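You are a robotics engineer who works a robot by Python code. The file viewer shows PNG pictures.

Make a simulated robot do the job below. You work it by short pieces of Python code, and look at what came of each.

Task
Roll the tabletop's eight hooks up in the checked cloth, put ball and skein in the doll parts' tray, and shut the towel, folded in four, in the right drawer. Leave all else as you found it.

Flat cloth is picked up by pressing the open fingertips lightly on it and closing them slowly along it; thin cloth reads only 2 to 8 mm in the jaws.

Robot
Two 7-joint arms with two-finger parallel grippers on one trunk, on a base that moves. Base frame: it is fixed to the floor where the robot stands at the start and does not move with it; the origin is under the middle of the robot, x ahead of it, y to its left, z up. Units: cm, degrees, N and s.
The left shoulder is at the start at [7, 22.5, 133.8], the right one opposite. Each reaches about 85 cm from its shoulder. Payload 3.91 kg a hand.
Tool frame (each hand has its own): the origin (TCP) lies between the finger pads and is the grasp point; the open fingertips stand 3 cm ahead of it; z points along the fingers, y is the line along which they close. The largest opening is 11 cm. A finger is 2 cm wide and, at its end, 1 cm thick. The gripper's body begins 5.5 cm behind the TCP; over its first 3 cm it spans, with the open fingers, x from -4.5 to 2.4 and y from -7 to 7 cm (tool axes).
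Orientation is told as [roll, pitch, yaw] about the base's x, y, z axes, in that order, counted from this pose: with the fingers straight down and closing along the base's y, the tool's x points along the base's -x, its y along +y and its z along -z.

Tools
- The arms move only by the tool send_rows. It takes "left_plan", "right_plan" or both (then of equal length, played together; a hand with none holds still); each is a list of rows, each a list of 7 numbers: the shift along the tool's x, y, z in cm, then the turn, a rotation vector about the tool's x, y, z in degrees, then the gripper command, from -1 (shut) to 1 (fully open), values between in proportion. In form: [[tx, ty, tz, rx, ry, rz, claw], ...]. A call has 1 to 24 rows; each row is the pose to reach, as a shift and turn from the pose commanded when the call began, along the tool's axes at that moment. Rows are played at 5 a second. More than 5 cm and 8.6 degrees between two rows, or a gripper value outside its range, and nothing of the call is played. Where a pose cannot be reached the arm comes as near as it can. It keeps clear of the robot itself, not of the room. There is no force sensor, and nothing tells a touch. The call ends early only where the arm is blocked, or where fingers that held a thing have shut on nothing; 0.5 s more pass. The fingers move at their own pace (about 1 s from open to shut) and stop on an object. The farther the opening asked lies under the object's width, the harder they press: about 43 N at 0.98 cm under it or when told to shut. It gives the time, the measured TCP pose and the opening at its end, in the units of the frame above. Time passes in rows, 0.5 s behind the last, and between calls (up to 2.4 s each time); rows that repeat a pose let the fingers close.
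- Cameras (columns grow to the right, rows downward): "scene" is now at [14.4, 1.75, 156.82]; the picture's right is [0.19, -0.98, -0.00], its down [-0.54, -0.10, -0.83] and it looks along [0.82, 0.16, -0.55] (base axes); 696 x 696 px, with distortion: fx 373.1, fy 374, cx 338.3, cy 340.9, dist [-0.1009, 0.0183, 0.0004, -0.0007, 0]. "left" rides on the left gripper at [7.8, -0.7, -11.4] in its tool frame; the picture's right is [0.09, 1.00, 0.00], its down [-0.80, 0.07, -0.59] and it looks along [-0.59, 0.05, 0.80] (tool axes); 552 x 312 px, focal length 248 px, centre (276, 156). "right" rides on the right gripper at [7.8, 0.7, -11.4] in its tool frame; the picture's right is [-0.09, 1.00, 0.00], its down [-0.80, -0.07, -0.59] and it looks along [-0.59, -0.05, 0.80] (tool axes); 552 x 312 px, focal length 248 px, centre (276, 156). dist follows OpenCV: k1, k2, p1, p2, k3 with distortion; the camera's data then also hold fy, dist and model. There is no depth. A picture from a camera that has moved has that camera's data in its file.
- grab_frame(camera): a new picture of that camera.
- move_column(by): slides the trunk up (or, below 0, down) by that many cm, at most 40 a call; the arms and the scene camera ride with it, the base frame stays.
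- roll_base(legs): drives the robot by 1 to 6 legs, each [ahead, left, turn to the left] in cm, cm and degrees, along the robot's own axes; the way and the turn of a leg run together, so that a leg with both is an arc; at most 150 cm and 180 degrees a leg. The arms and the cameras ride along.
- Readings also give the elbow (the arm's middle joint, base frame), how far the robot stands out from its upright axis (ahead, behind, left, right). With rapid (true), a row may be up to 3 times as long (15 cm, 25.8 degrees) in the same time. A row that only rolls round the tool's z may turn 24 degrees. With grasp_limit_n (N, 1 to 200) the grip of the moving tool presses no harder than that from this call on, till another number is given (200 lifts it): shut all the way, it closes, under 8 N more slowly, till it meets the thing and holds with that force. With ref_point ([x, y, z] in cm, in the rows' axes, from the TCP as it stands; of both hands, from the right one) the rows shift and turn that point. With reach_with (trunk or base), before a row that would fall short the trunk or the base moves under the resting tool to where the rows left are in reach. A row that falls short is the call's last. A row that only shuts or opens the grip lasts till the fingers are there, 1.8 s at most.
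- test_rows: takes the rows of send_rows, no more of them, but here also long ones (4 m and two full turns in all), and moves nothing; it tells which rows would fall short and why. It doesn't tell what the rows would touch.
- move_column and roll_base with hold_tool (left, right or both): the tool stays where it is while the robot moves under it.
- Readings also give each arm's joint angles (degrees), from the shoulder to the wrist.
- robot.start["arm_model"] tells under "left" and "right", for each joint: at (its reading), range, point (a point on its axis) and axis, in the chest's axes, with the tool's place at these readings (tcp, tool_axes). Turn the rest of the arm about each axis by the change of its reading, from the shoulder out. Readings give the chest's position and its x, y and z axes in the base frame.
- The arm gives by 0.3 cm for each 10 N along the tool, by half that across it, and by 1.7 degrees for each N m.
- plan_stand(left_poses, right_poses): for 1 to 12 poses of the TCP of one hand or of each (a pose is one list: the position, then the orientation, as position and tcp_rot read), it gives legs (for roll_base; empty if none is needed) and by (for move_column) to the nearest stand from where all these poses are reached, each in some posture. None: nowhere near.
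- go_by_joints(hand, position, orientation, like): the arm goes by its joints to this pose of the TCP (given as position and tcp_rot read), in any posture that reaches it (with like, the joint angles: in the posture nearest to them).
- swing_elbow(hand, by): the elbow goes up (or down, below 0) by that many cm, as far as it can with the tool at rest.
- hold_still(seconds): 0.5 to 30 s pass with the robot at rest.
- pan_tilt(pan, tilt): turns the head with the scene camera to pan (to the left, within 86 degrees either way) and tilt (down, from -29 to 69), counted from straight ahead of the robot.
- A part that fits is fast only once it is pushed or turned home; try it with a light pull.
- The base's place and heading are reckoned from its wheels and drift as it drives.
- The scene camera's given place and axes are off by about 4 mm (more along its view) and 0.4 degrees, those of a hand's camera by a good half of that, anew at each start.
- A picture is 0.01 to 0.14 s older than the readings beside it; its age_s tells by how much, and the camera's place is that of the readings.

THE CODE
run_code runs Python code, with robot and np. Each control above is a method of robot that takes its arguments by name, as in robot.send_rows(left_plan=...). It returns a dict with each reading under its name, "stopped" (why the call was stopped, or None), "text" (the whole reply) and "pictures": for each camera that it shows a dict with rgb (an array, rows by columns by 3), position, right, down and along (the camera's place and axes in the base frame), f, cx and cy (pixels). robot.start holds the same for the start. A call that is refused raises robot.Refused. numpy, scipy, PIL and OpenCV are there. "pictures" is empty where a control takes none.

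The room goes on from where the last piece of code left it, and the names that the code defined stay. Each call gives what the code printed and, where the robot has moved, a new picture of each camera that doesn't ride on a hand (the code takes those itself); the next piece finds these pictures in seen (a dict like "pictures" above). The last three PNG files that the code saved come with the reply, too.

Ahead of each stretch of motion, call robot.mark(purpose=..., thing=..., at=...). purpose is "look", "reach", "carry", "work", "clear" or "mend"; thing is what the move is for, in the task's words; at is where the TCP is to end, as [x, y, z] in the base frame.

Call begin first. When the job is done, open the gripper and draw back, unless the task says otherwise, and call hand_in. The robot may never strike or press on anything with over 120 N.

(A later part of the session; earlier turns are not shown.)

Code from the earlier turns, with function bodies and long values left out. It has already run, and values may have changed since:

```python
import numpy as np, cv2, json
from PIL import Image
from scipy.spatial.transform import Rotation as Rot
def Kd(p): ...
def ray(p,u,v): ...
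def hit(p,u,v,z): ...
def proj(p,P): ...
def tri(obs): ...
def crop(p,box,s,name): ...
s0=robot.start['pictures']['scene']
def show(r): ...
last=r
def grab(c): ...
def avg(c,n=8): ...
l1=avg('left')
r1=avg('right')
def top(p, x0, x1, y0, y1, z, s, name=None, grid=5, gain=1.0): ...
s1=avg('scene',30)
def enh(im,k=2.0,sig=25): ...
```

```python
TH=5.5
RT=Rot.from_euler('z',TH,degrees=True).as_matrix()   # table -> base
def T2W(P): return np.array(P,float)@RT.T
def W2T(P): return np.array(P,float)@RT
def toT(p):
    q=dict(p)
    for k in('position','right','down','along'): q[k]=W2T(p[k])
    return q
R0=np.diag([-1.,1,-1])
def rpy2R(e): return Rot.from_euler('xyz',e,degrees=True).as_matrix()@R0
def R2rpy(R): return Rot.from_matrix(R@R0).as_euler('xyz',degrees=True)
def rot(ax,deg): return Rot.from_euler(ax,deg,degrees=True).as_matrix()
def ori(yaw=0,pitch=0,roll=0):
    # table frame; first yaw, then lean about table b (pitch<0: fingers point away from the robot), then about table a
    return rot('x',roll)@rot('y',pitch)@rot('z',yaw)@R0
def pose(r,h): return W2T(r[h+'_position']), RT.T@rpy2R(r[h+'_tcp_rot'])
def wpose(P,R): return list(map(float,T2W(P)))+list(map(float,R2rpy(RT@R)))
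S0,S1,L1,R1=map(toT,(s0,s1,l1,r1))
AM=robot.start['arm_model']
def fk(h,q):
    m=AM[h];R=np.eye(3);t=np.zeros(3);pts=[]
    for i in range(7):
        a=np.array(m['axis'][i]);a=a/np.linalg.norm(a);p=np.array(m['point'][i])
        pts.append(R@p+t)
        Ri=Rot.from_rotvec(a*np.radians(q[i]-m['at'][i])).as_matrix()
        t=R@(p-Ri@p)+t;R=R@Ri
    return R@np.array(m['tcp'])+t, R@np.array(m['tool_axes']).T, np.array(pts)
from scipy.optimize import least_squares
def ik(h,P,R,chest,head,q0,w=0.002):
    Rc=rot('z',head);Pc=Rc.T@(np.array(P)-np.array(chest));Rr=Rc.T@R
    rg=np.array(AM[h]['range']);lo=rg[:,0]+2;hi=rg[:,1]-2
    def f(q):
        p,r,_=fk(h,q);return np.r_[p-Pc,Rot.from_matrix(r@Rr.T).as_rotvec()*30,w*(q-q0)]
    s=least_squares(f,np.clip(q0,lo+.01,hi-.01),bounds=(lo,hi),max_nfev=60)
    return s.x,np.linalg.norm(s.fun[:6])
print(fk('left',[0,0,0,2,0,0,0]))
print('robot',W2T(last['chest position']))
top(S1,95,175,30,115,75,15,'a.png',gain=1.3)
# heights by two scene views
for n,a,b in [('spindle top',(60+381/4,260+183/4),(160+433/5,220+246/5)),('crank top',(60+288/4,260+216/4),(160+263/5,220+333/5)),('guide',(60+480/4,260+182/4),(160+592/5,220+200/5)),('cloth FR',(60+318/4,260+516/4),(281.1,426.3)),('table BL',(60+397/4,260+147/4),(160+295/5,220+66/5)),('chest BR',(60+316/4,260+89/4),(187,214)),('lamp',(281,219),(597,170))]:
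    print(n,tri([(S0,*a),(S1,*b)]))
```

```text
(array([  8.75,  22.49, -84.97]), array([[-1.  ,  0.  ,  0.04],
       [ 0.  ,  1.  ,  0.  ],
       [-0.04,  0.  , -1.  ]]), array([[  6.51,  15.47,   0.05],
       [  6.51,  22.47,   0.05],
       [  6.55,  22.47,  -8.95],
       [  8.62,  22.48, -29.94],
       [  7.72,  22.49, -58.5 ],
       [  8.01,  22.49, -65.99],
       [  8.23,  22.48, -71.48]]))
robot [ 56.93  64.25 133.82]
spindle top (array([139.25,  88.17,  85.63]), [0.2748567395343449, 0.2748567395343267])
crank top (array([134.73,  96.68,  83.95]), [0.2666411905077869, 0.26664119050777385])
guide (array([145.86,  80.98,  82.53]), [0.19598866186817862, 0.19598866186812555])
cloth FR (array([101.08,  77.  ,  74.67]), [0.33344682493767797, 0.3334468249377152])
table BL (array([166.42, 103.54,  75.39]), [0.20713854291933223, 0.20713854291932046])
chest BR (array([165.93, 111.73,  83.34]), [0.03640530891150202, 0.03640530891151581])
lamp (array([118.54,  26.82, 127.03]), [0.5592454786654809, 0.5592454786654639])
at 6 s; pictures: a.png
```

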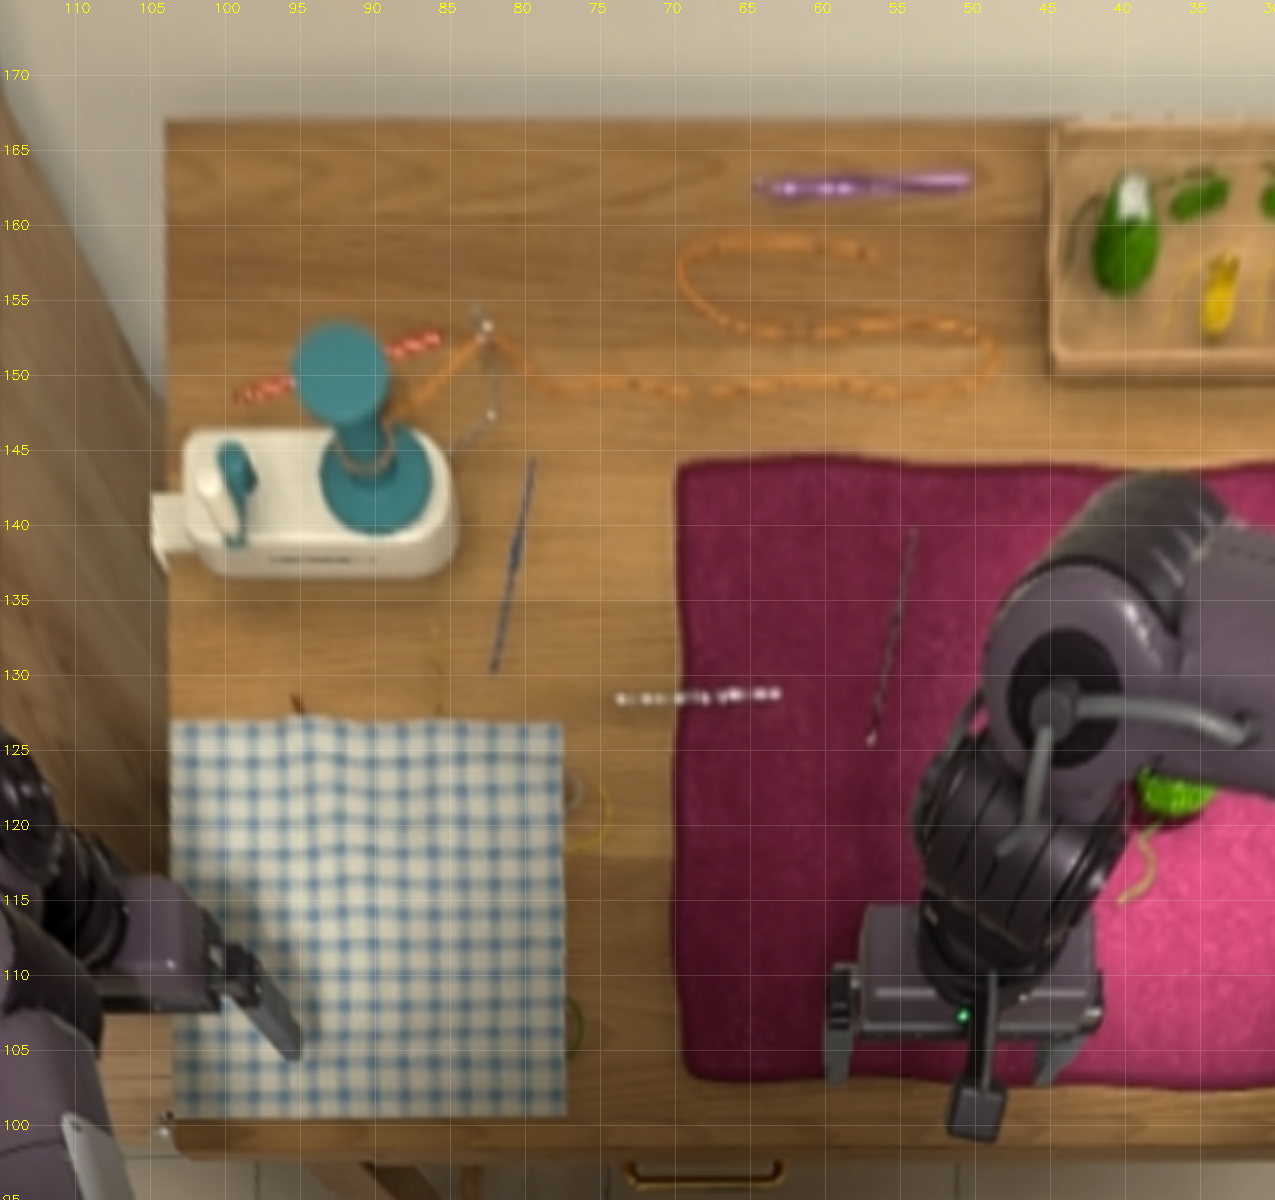

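```python
from scipy.spatial.transform import Slerp
cmd={h:[*pose(last,h),11.0] for h in('left','right')}
def sync(r,hs=('left','right')):
    global last
    last=r
    for h in hs: cmd[h][0],cmd[h][1]=pose(r,h)
def traj(h,wps,sm=0.4):
    # wps: dicts with p, R, g (opening in cm), v (cm/s), T (s)
    P,R,g=cmd[h];ts=[0];Ps=[np.array(P)];Rs=[R];gs=[g]
    for w in wps:
        P2=np.array(w.get('p',Ps[-1]),float);R2=w.get('R',Rs[-1]);g2=w.get('g',gs[-1])
        ang=np.degrees(Rot.from_matrix(Rs[-1].T@R2).magnitude())
        T=max(np.linalg.norm(P2-Ps[-1])/w.get('v',22),ang/w.get('w',40),w.get('T',0),0.05)
        ts.append(ts[-1]+T);Ps.append(P2);Rs.append(R2);gs.append(g2)
    return np.array(ts),np.array(Ps),Rs,np.array(gs),sm
def sample(tr,n=None):
    ts,Ps,Rs,gs,sm=tr
    tot=ts[-1]+sm
    if n is None: n=int(np.ceil(tot/0.2-1e-6))
    sl=Slerp(ts,Rot.from_matrix(np.array(Rs)));out=[]
    for i in range(1,n+1):
        t=tot*i/n;tt=np.clip(np.linspace(t-sm,t,9),0,ts[-1])
        p=np.array([np.interp(tt,ts,Ps[:,k]).mean() for k in range(3)])
        out.append((p,sl(tt).mean().as_matrix(),float(np.interp(min(t,ts[-1]),ts,gs))))
    return out
def rel(h,rows,base=None):
    P0,Rm=(cmd[h][0],cmd[h][1]) if base is None else base
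    return [[*map(float,Rm.T@(p-P0)),*map(float,np.degrees(Rot.from_matrix(Rm.T@R).as_rotvec())),float(np.clip(g/5.5-1,-1,1))] for p,R,g in rows]
def brief(r):
    for h in('left','right'):
        P,R=pose(r,h);print(h,P,'rpy',R2rpy(R).round(1),'w',r[h+'_width'],'q',r[h+'_joint angles'],'elb',W2T(r[h+'_elbow']).round(0))
    print('t',r['t'],'chest',W2T(r['chest position']),'head',round(r['robot x, y, heading'][2]-TH,2),'stopped',r['stopped'])
def play(rows,resync=True,quiet=False,**kw):
    global last
    n=len(next(iter(rows.values())));k=int(np.ceil(n/24));i=0
    for c in range(k):
        j=int(round(n*(c+1)/k))
        r=robot.send_rows(**{h+'_plan':rel(h,rw[i:j]) for h,rw in rows.items()},**kw)
        last=r
        for h,rw in rows.items(): cmd[h]=list(rw[j-1])
        err={h:np.linalg.norm(pose(r,h)[0]-cmd[h][0]) for h in rows}
        if r['stopped'] or max(err.values())>1.5:
            print('!!',r['text'][:700],err);sync(r,list(rows));break
        i=j
    if resync: sync(r,list(rows))
    if not quiet: brief(r)
    return r
def mk(left=None,right=None,sm=0.4):
    trs={h:traj(h,w,sm) for h,w in(('left',left),('right',right)) if w}
    n=max(len(sample(t)) for t in trs.values())
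    return {h:sample(t,n) for h,t in trs.items()}
def go(left=None,right=None,sm=0.4,**kw): return play(mk(left,right,sm),**kw)
def test(left=None,right=None):
    rows=mk(left,right);n=len(next(iter(rows.values())));idx=np.unique(np.linspace(0,n-1,min(n,24)).round().astype(int))
    r=robot.test_rows(**{h+'_plan':rel(h,[rw[i] for i in idx]) for h,rw in rows.items()});print(n,'rows:',r['text']);return r
def mark(p,t,P): robot.mark(purpose=p,thing=t,at=[round(float(x),1) for x in T2W(P)])
def cam(c,n=6): return toT(avg(c,n))
Lw=[dict(p=[111,90,92],R=ori(0),g=5)]
Rw=[dict(p=[108,58,91],R=ori(90),g=5)]
test(Lw,Rw)
```

```text
14 rows: left hand would fall short: row 11, 12, 13, 14 (row 11: the arm would meet the robot's body; short by 0.9 cm and 0.0 degrees; another posture of the arm reaches the last pose; with reach_with the robot looks for a place from which the rows are in reach)
at 6 s; pictures: scene
```

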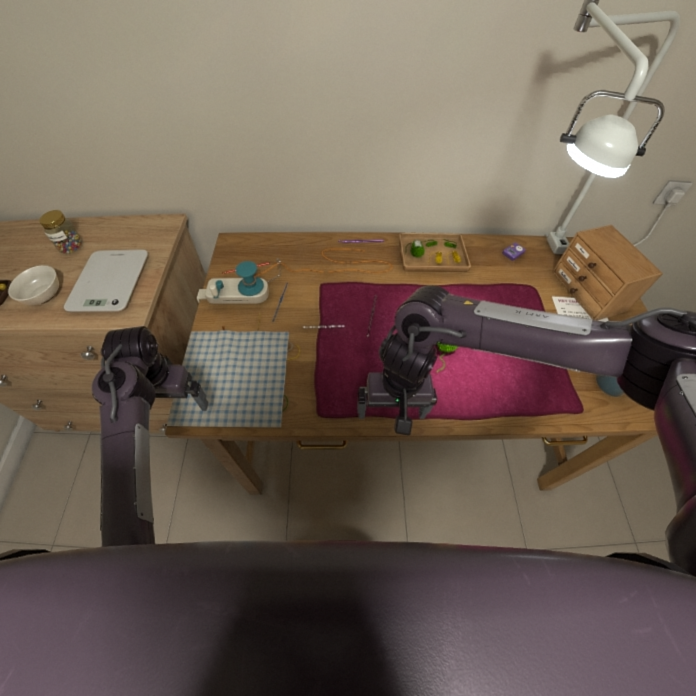

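```python
for Lw in ([dict(p=[111,90,89],R=ori(0),g=5)],[dict(p=[113,90,92],R=ori(0,-12),g=5)],[dict(p=[111,92,92],R=ori(-90),g=5)],[dict(p=[111,92,92],R=ori(-40),g=5)],[dict(p=[118,88,80],R=ori(0),g=5)]):
    test(Lw)
for P,R in (([111,90,92],ori(0)),([111,90,89],ori(0))):
    print(ik('left',P,R,W2T(last['chest position']),0.1,np.array(last['left_joint angles'])))
```

```text
5 rows: every row is in reach
6 rows: every row is in reach
14 rows: every row is in reach
8 rows: every row is in reach
7 rows: every row is in reach
(array([  19.46,    0.81,    5.1 ,   80.99,   -5.05, -100.71,   -0.22]), np.float64(0.00037578869467678046))
(array([ 18.89,   1.11,   4.66,  76.94,  -4.33, -96.09,  -0.56]), np.float64(0.0004273461934129106))
at 6 s; pictures: scene
```

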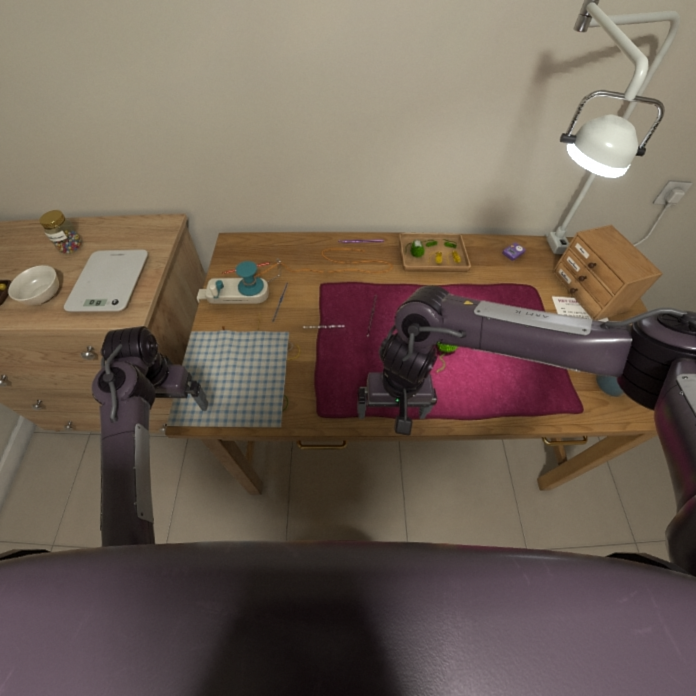

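```python
mark('reach','hooks',[116,90,89])
r=go([dict(p=[116,90,89],R=ori(0,-3),g=10)],[dict(p=[110,56,90],R=ori(90),g=10)])
L2=cam('left',10);R2=cam('right',10)
crop(L2,(0,0,552,312),2.8,'a.png');crop(R2,(0,0,552,312),2.8,'b.png')
```

```text
left [115.95  90.01  89.12] rpy [ 0.1 -3.1  0. ] w 10.2 q [26.3, 1.6, 3.7, 67.8, -3.5, -90.8, -0.7] elb [ 78.  88. 108.]
right [109.83  55.99  90.09] rpy [ 0.2  0.1 89.8] w 10.01 q [81.4, 14.4, -111.1, 67.4, -65.5, 0.9, 55.1] elb [ 93.  36. 129.]
t 10.1 chest [ 57.07  64.27 133.77] head 0.1 stopped None
at 10 s; pictures: scene, a.png, b.png
```

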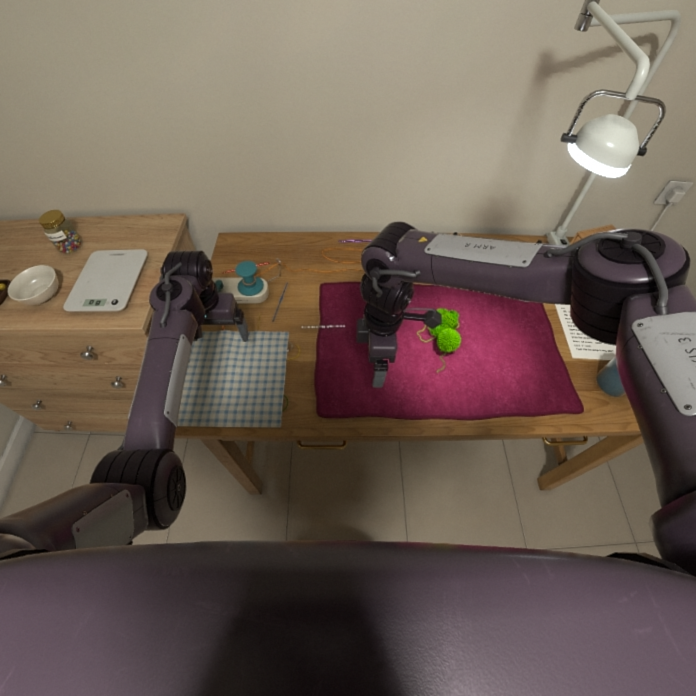

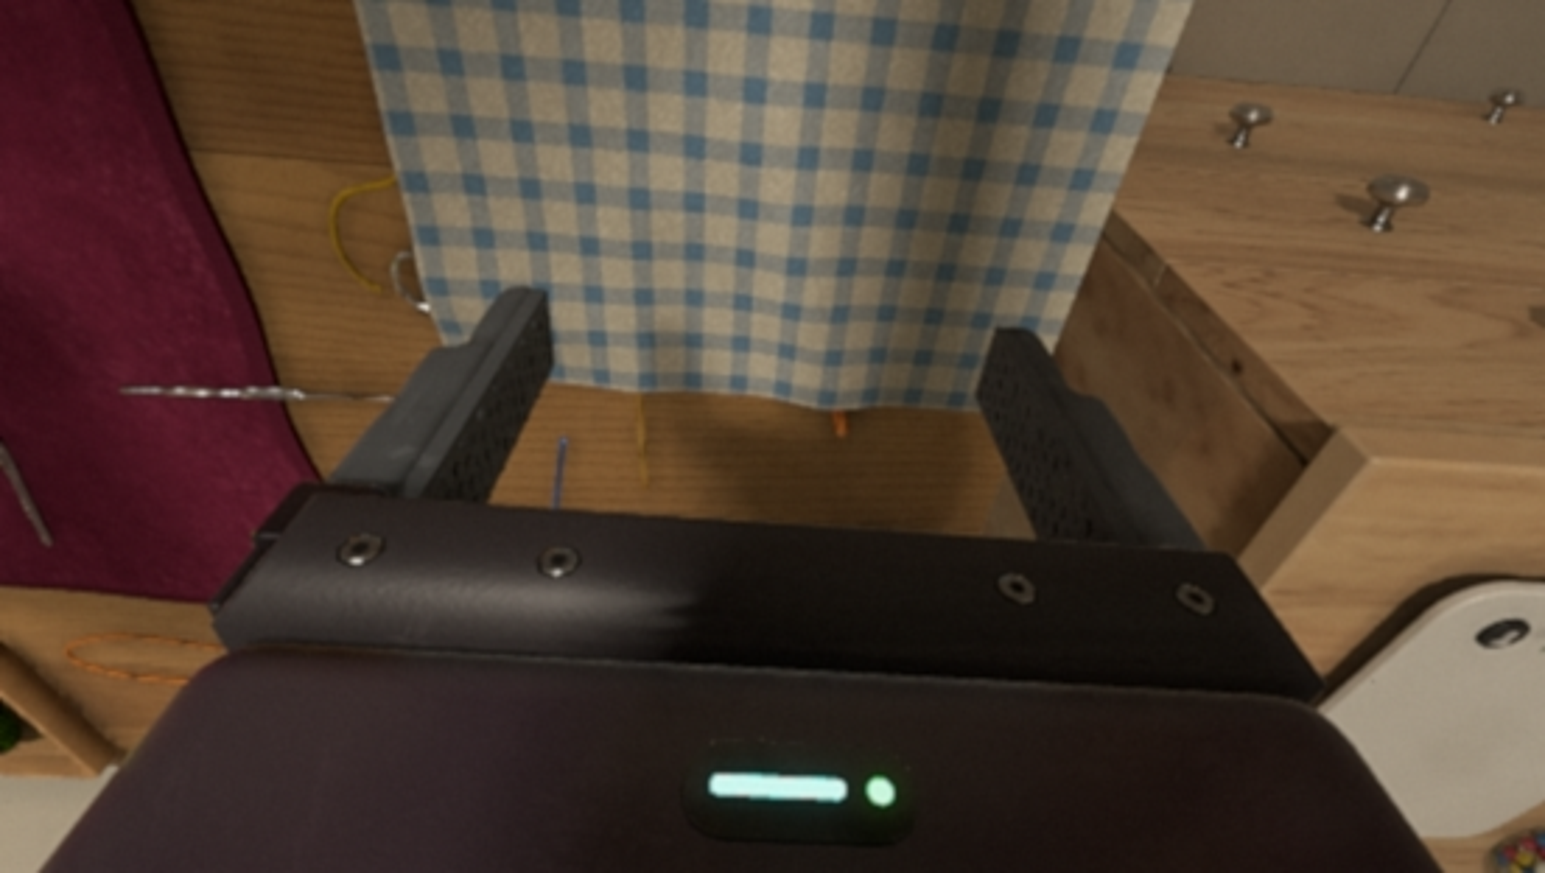

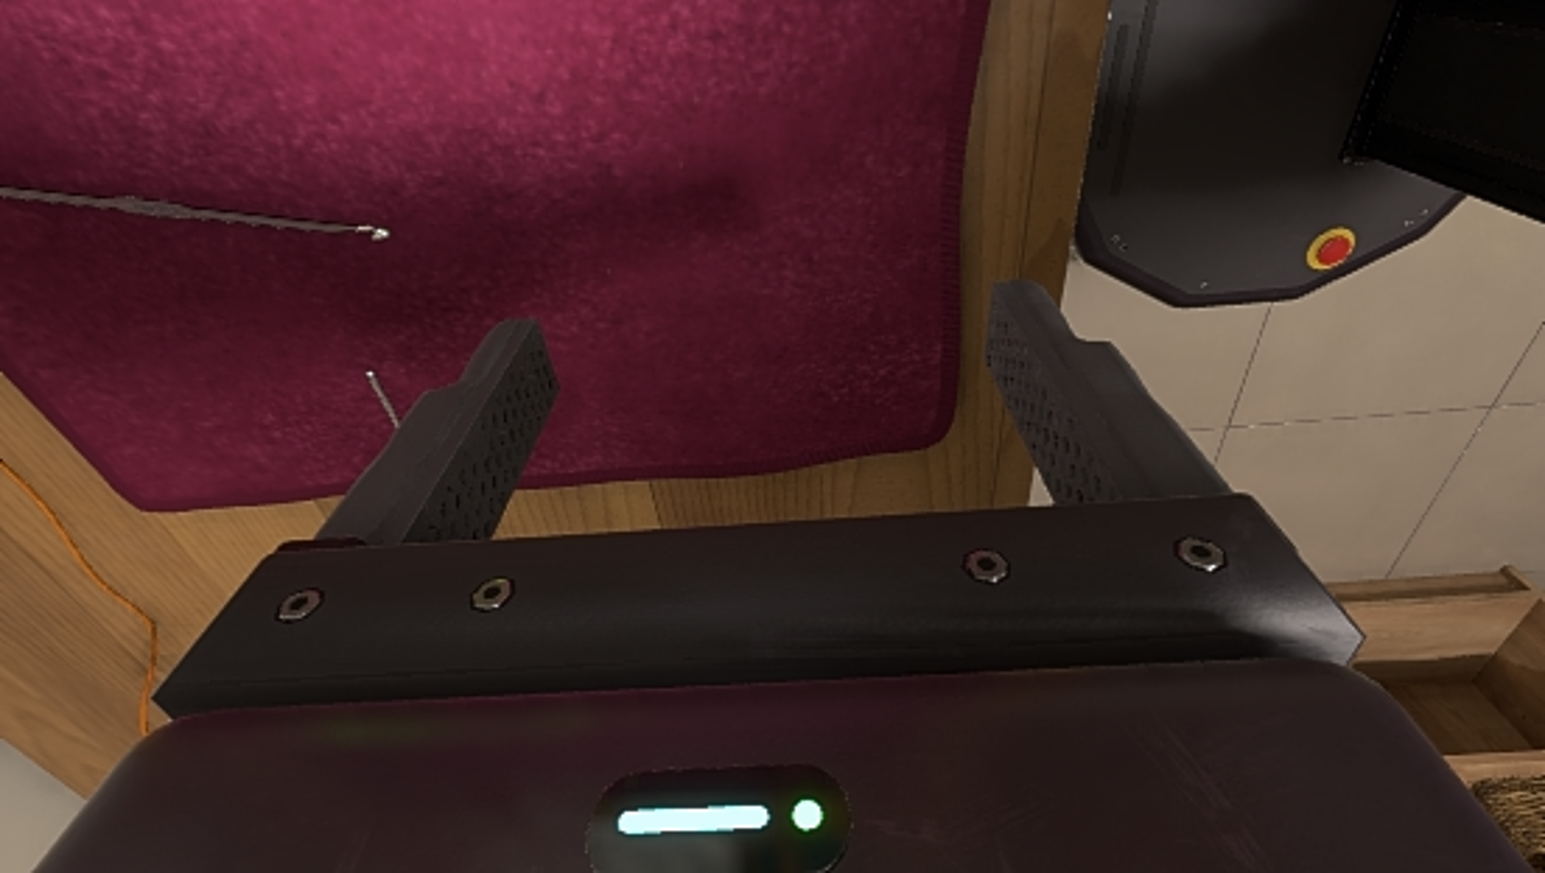

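```python
L2=cam('left',25);S2=cam('scene',25)
Image.fromarray(enh(top(L2,104,142,70,106,75.1,35,grid=0),1.6)).save('a.png')
Image.fromarray(enh(top(S2,96,170,-10,72,75,18,grid=0),1.8)).save('b.png')
for z in (20,25,30,35):
    print(z,[hit(R2,u/2.8,v/2.8,z).round(0) for u,v in [(1080,250),(1178,305),(1300,298),(1420,240),(1345,160)]])
print('column edge',[ray(R2,u/2.8,v/2.8) for u,v in [(1345,160),(1545,222)]],R2['position'])
crop(L2,(120,0,430,190),5,'c.png')
```

```text
20 [array([75., 83., 20.]), array([61., 92., 20.]), array([46., 93., 20.]), array([34., 86., 20.]), array([46., 76., 20.])]
25 [array([77., 81., 25.]), array([64., 89., 25.]), array([49., 90., 25.]), array([38., 84., 25.]), array([50., 74., 25.])]
30 [array([79., 79., 30.]), array([67., 87., 30.]), array([53., 87., 30.]), array([43., 81., 30.]), array([54., 72., 30.])]
35 [array([81., 77., 35.]), array([70., 84., 35.]), array([57., 84., 35.]), array([48., 79., 35.]), array([58., 71., 35.])]
column edge [array([-0.59,  0.26, -0.77]), array([-0.71,  0.29, -0.64])] [109.27  48.31 101.54]
at 10 s; pictures: a.png, b.png, c.png
```

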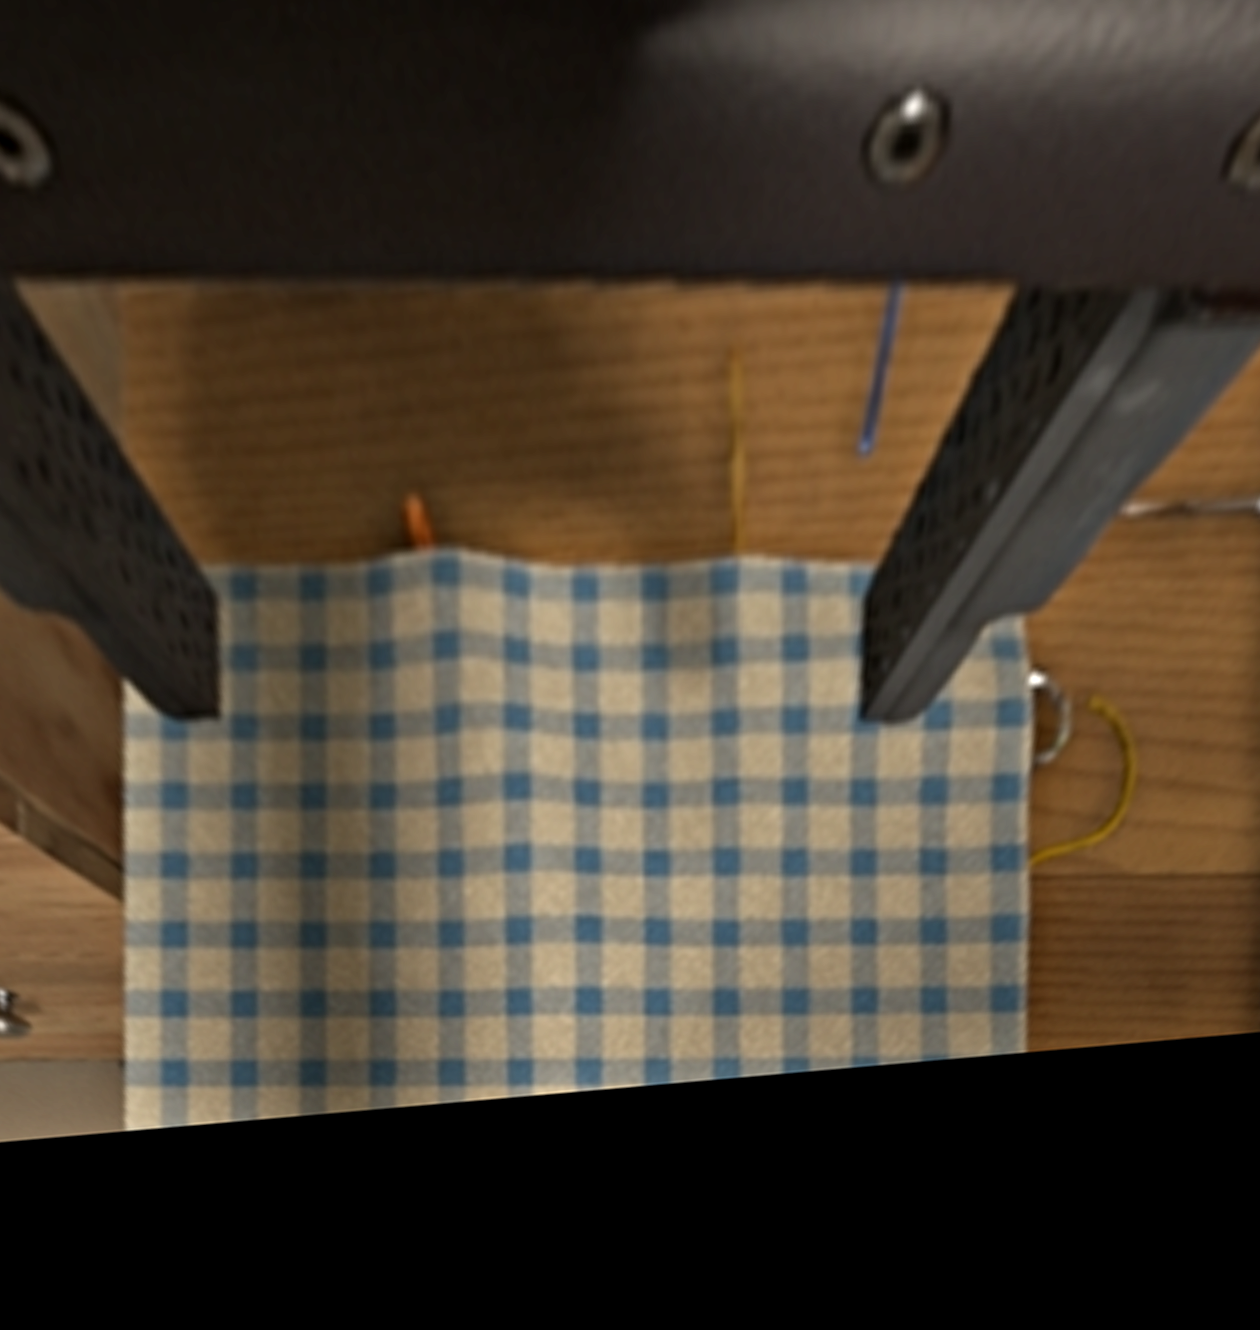

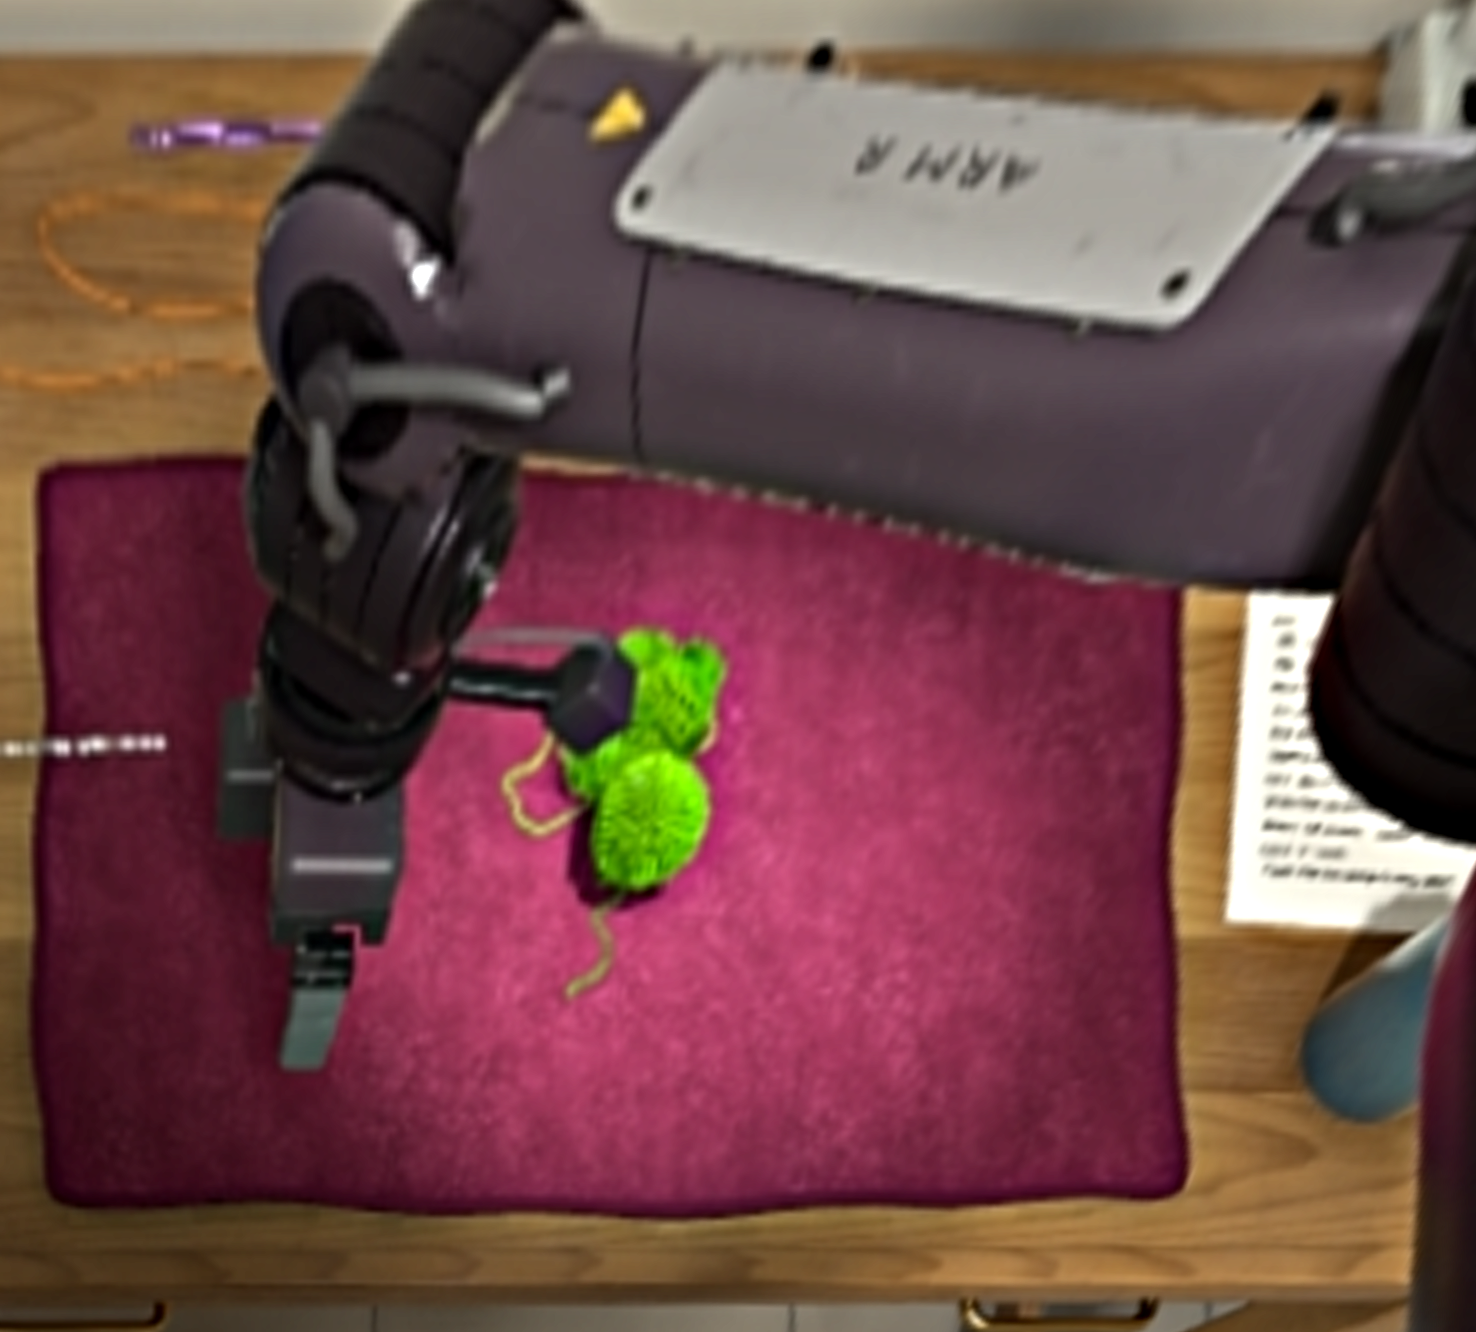

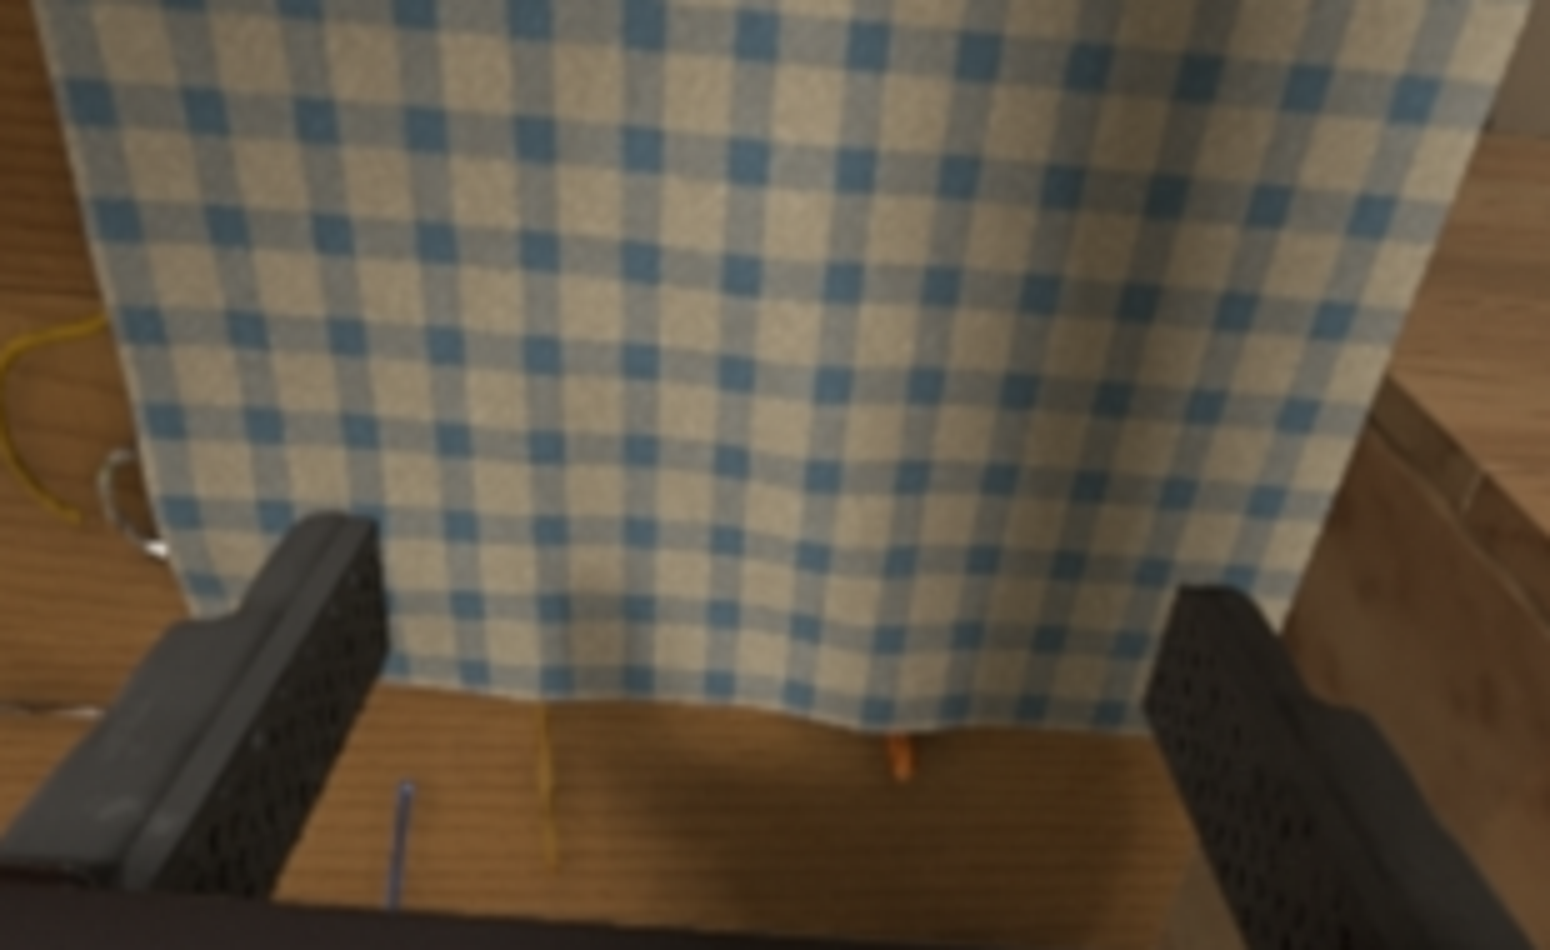

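```python
a=enh(top(L1,97,129,73,106,75.1,25,grid=0),1.8);b=enh(top(R1,97,129,73,106,75.1,25,grid=0),1.8)
Image.fromarray(np.hstack([a,b])).save('a.png')
# heights from the phase of the checks
def phase(p,s=20,sig=1.0):
    im=top(p,101,126,77.8,102.6,75.1,s,grid=0).astype(float)
    g=np.log(im[...,2]+5)-np.log(im[...,0]+5)
    g=g-cv2.GaussianBlur(g,(0,0),2*s)
    H,W=g.shape;A,B=np.meshgrid(126-(np.arange(H)+.5)/s,102.6-(np.arange(W)+.5)/s,indexing='ij')
    out=[]
    for C in(A,B):
        z=g*np.exp(-2j*np.pi*C/2.0);z=cv2.GaussianBlur(z.real,(0,0),sig*s)+1j*cv2.GaussianBlur(z.imag,(0,0),sig*s)
        out.append(-np.angle(z*np.conj(z.mean()))/2/np.pi*2.0)
    return out
ims=[]
for p in(S2,L2,L1,S1):
    o=phase(p);ims.append(np.vstack([cv2.applyColorMap(np.clip(128+x*300,0,255).astype(np.uint8),cv2.COLORMAP_JET)[...,::-1] for x in o]))
Image.fromarray(np.hstack(ims)).save('b.png')
Image.fromarray(enh(top(S2,97,135,70,106,75.1,30,grid=0),1.8)).save('c.png')
```

```text
at 10 s; pictures: a.png, b.png, c.png
```

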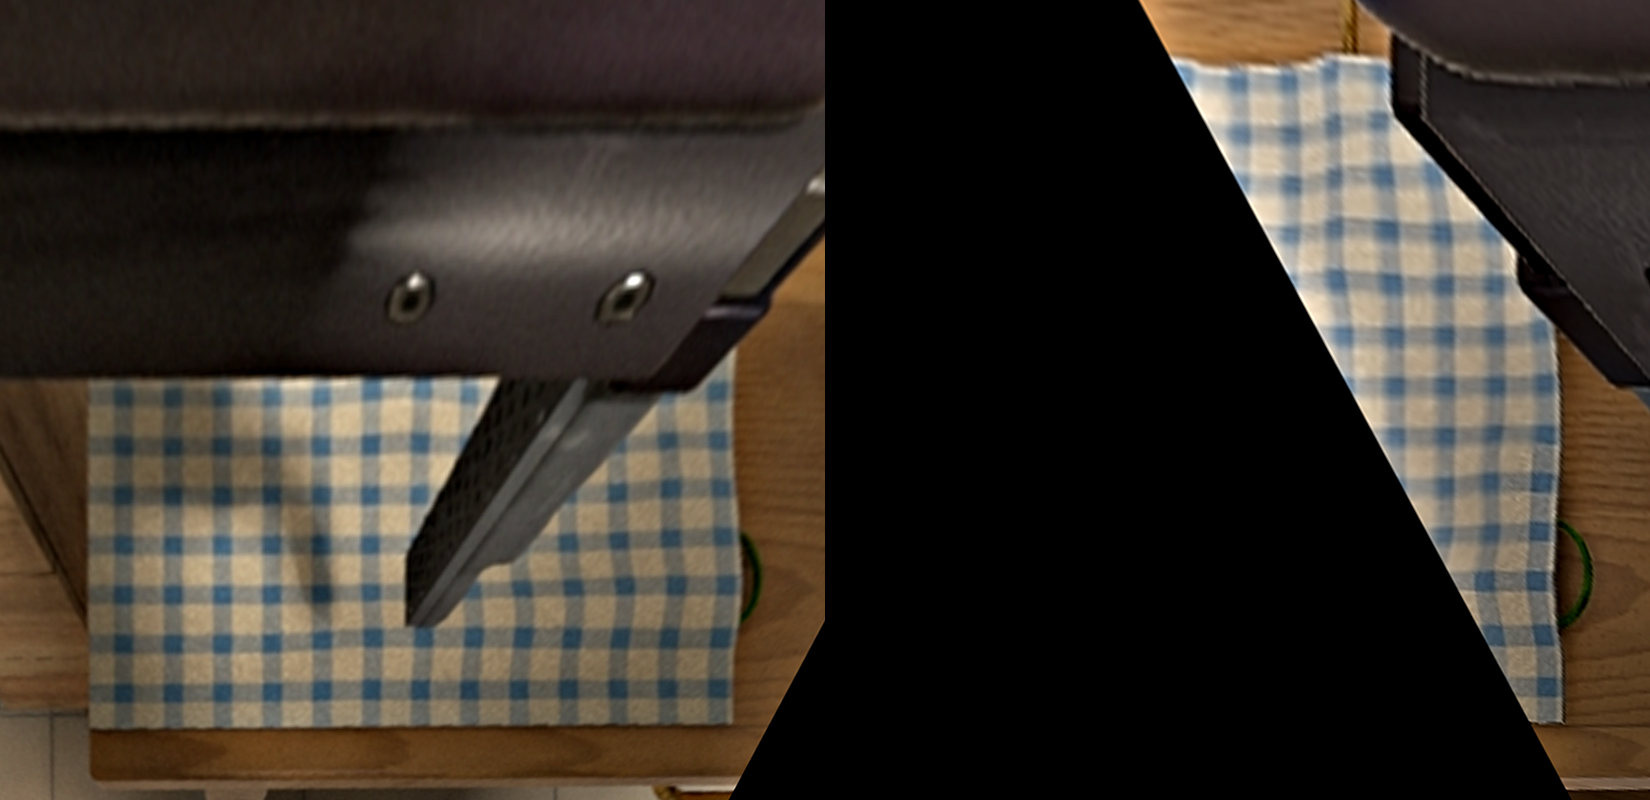

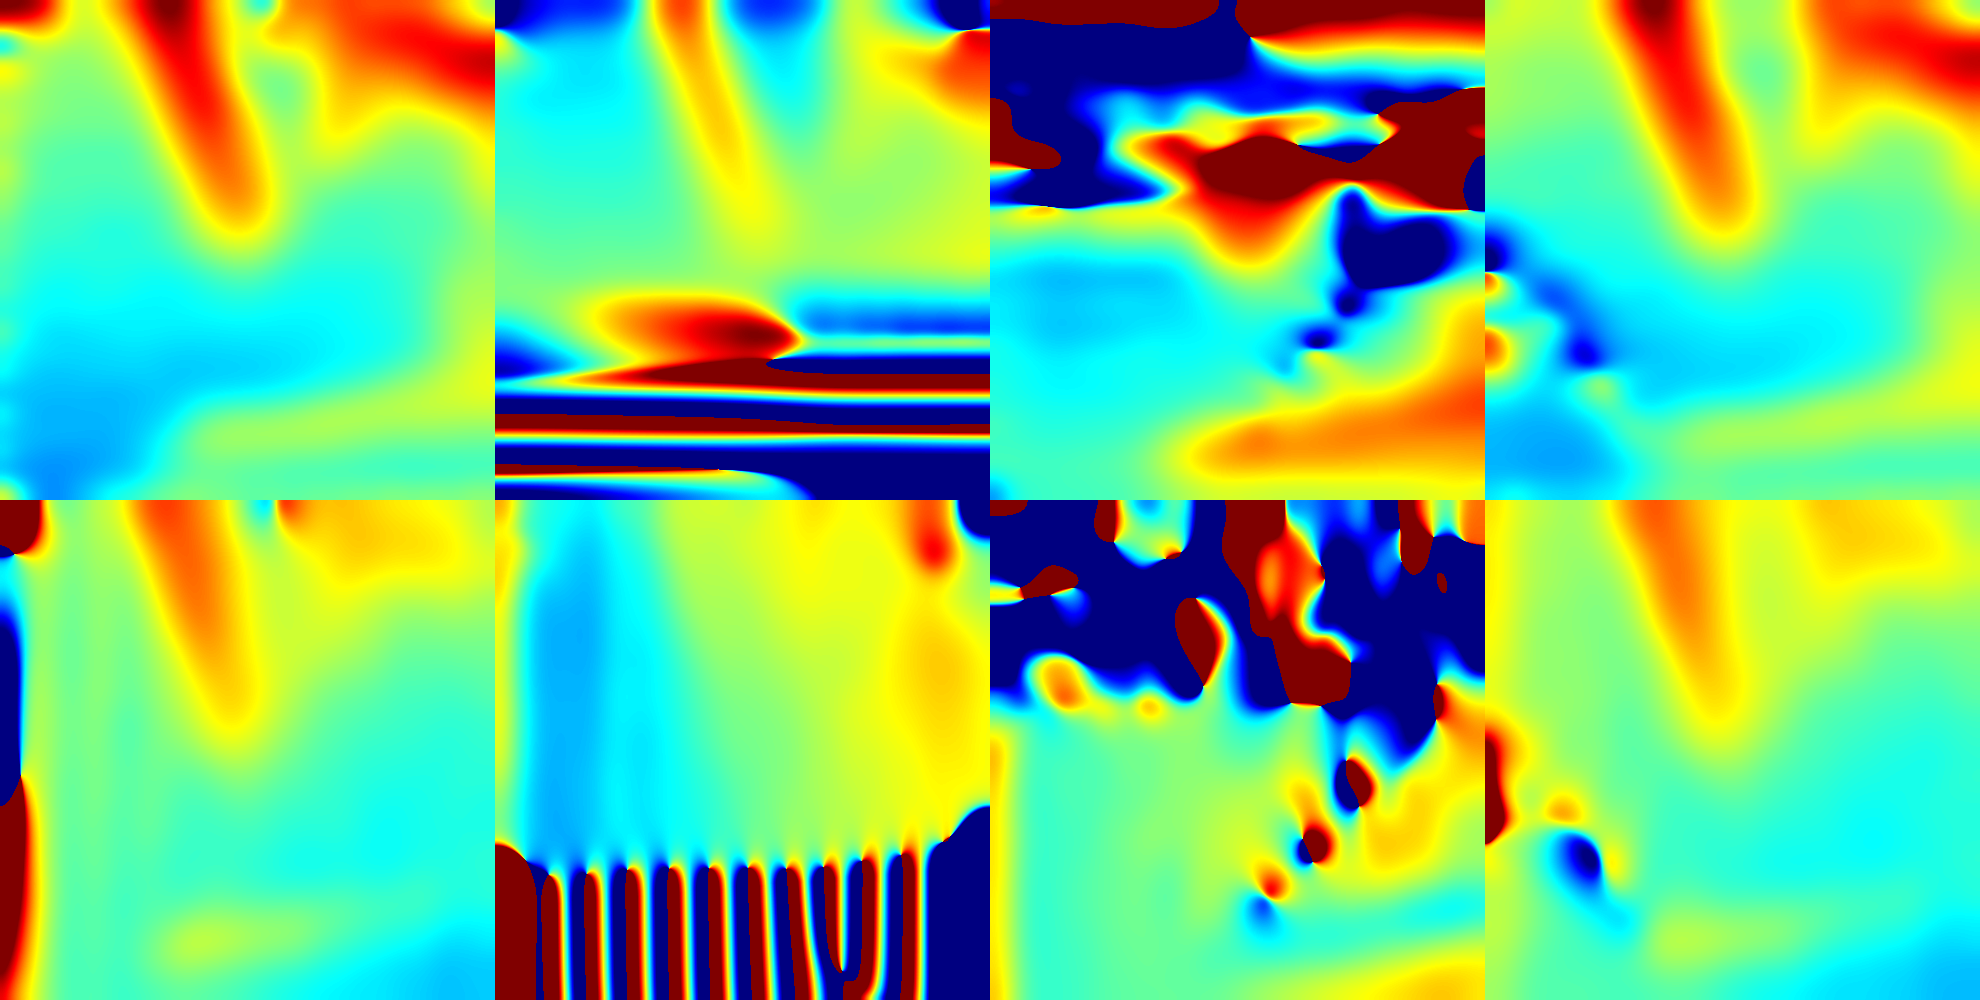

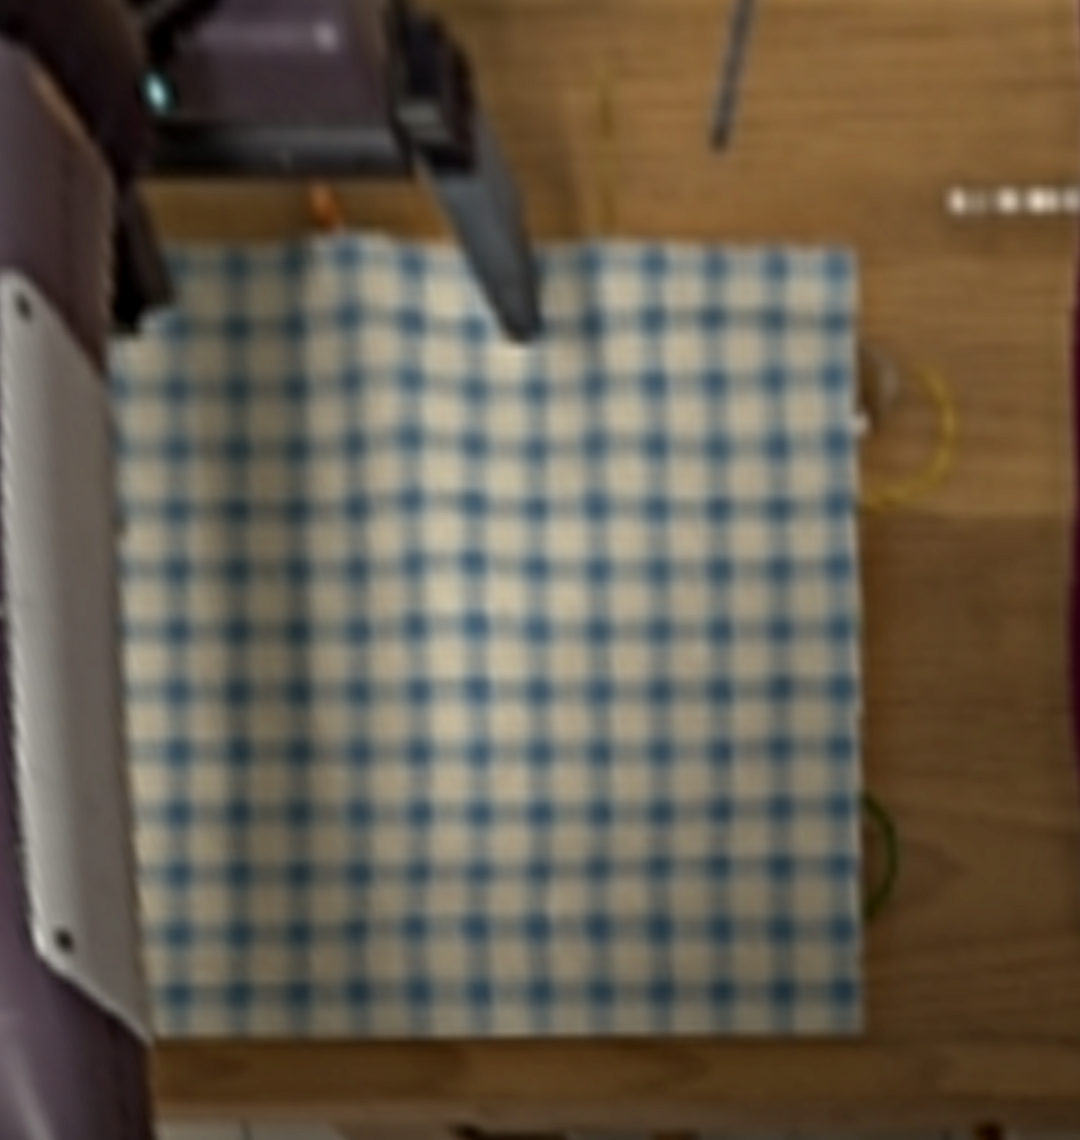

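```python
Lw=[dict(p=[101.2,90,82.5],R=ori(0),g=4.0)]
Rw=[dict(p=[104,67,87],R=ori(90,0,20),g=6)]
t=test(Lw,Rw)
if 'every row' in t['text']:
    mark('reach','checked cloth',[101.2,90,82.5])
    r=go(Lw,Rw)
    r=robot.roll_base(legs=[[19,7.5,0]],hold_tool='both');sync(r);brief(r)
    L3=cam('left');R3=cam('right')
    crop(L3,(0,0,552,312),2.5,'a.png');crop(R3,(0,0,552,312),2.5,'b.png')
    top(L3,92,115,72,106,75.1,30,'c.png',grid=2,gain=1.3)
```

```text
6 rows: every row is in reach
left [101.1   89.98  82.47] rpy [-0.  -0.1  0. ] w 4.0 q [-1.0, 0.0, 5.6, 90.9, -4.4, -89.6, -1.3] elb [ 65.  87. 104.]
right [103.92  67.    86.96] rpy [ -0.2 -19.8  90.1] w 6.04 q [71.5, 16.5, -105.7, 76.4, -48.3, -2.3, 57.5] elb [ 91.  35. 124.]
t 11.9 chest [ 56.94  64.27 133.77] head 0.1 stopped None
left [101.61  90.03  82.56] rpy [0.1 0.  0. ] w 4.0 q [-35.9, 8.1, -11.2, 118.8, 1.9, -82.0, 11.8] elb [ 67.  98. 109.]
right [104.47  67.    87.03] rpy [ -0.1 -19.9  90. ] w 6.04 q [65.7, 40.8, -112.9, 116.8, -40.7, -25.4, 60.9] elb [104.  31. 123.]
t 16.8 chest [ 76.17  71.82 133.78] head 0.0 stopped None
at 17 s; pictures: scene, a.png, b.png, c.png
```

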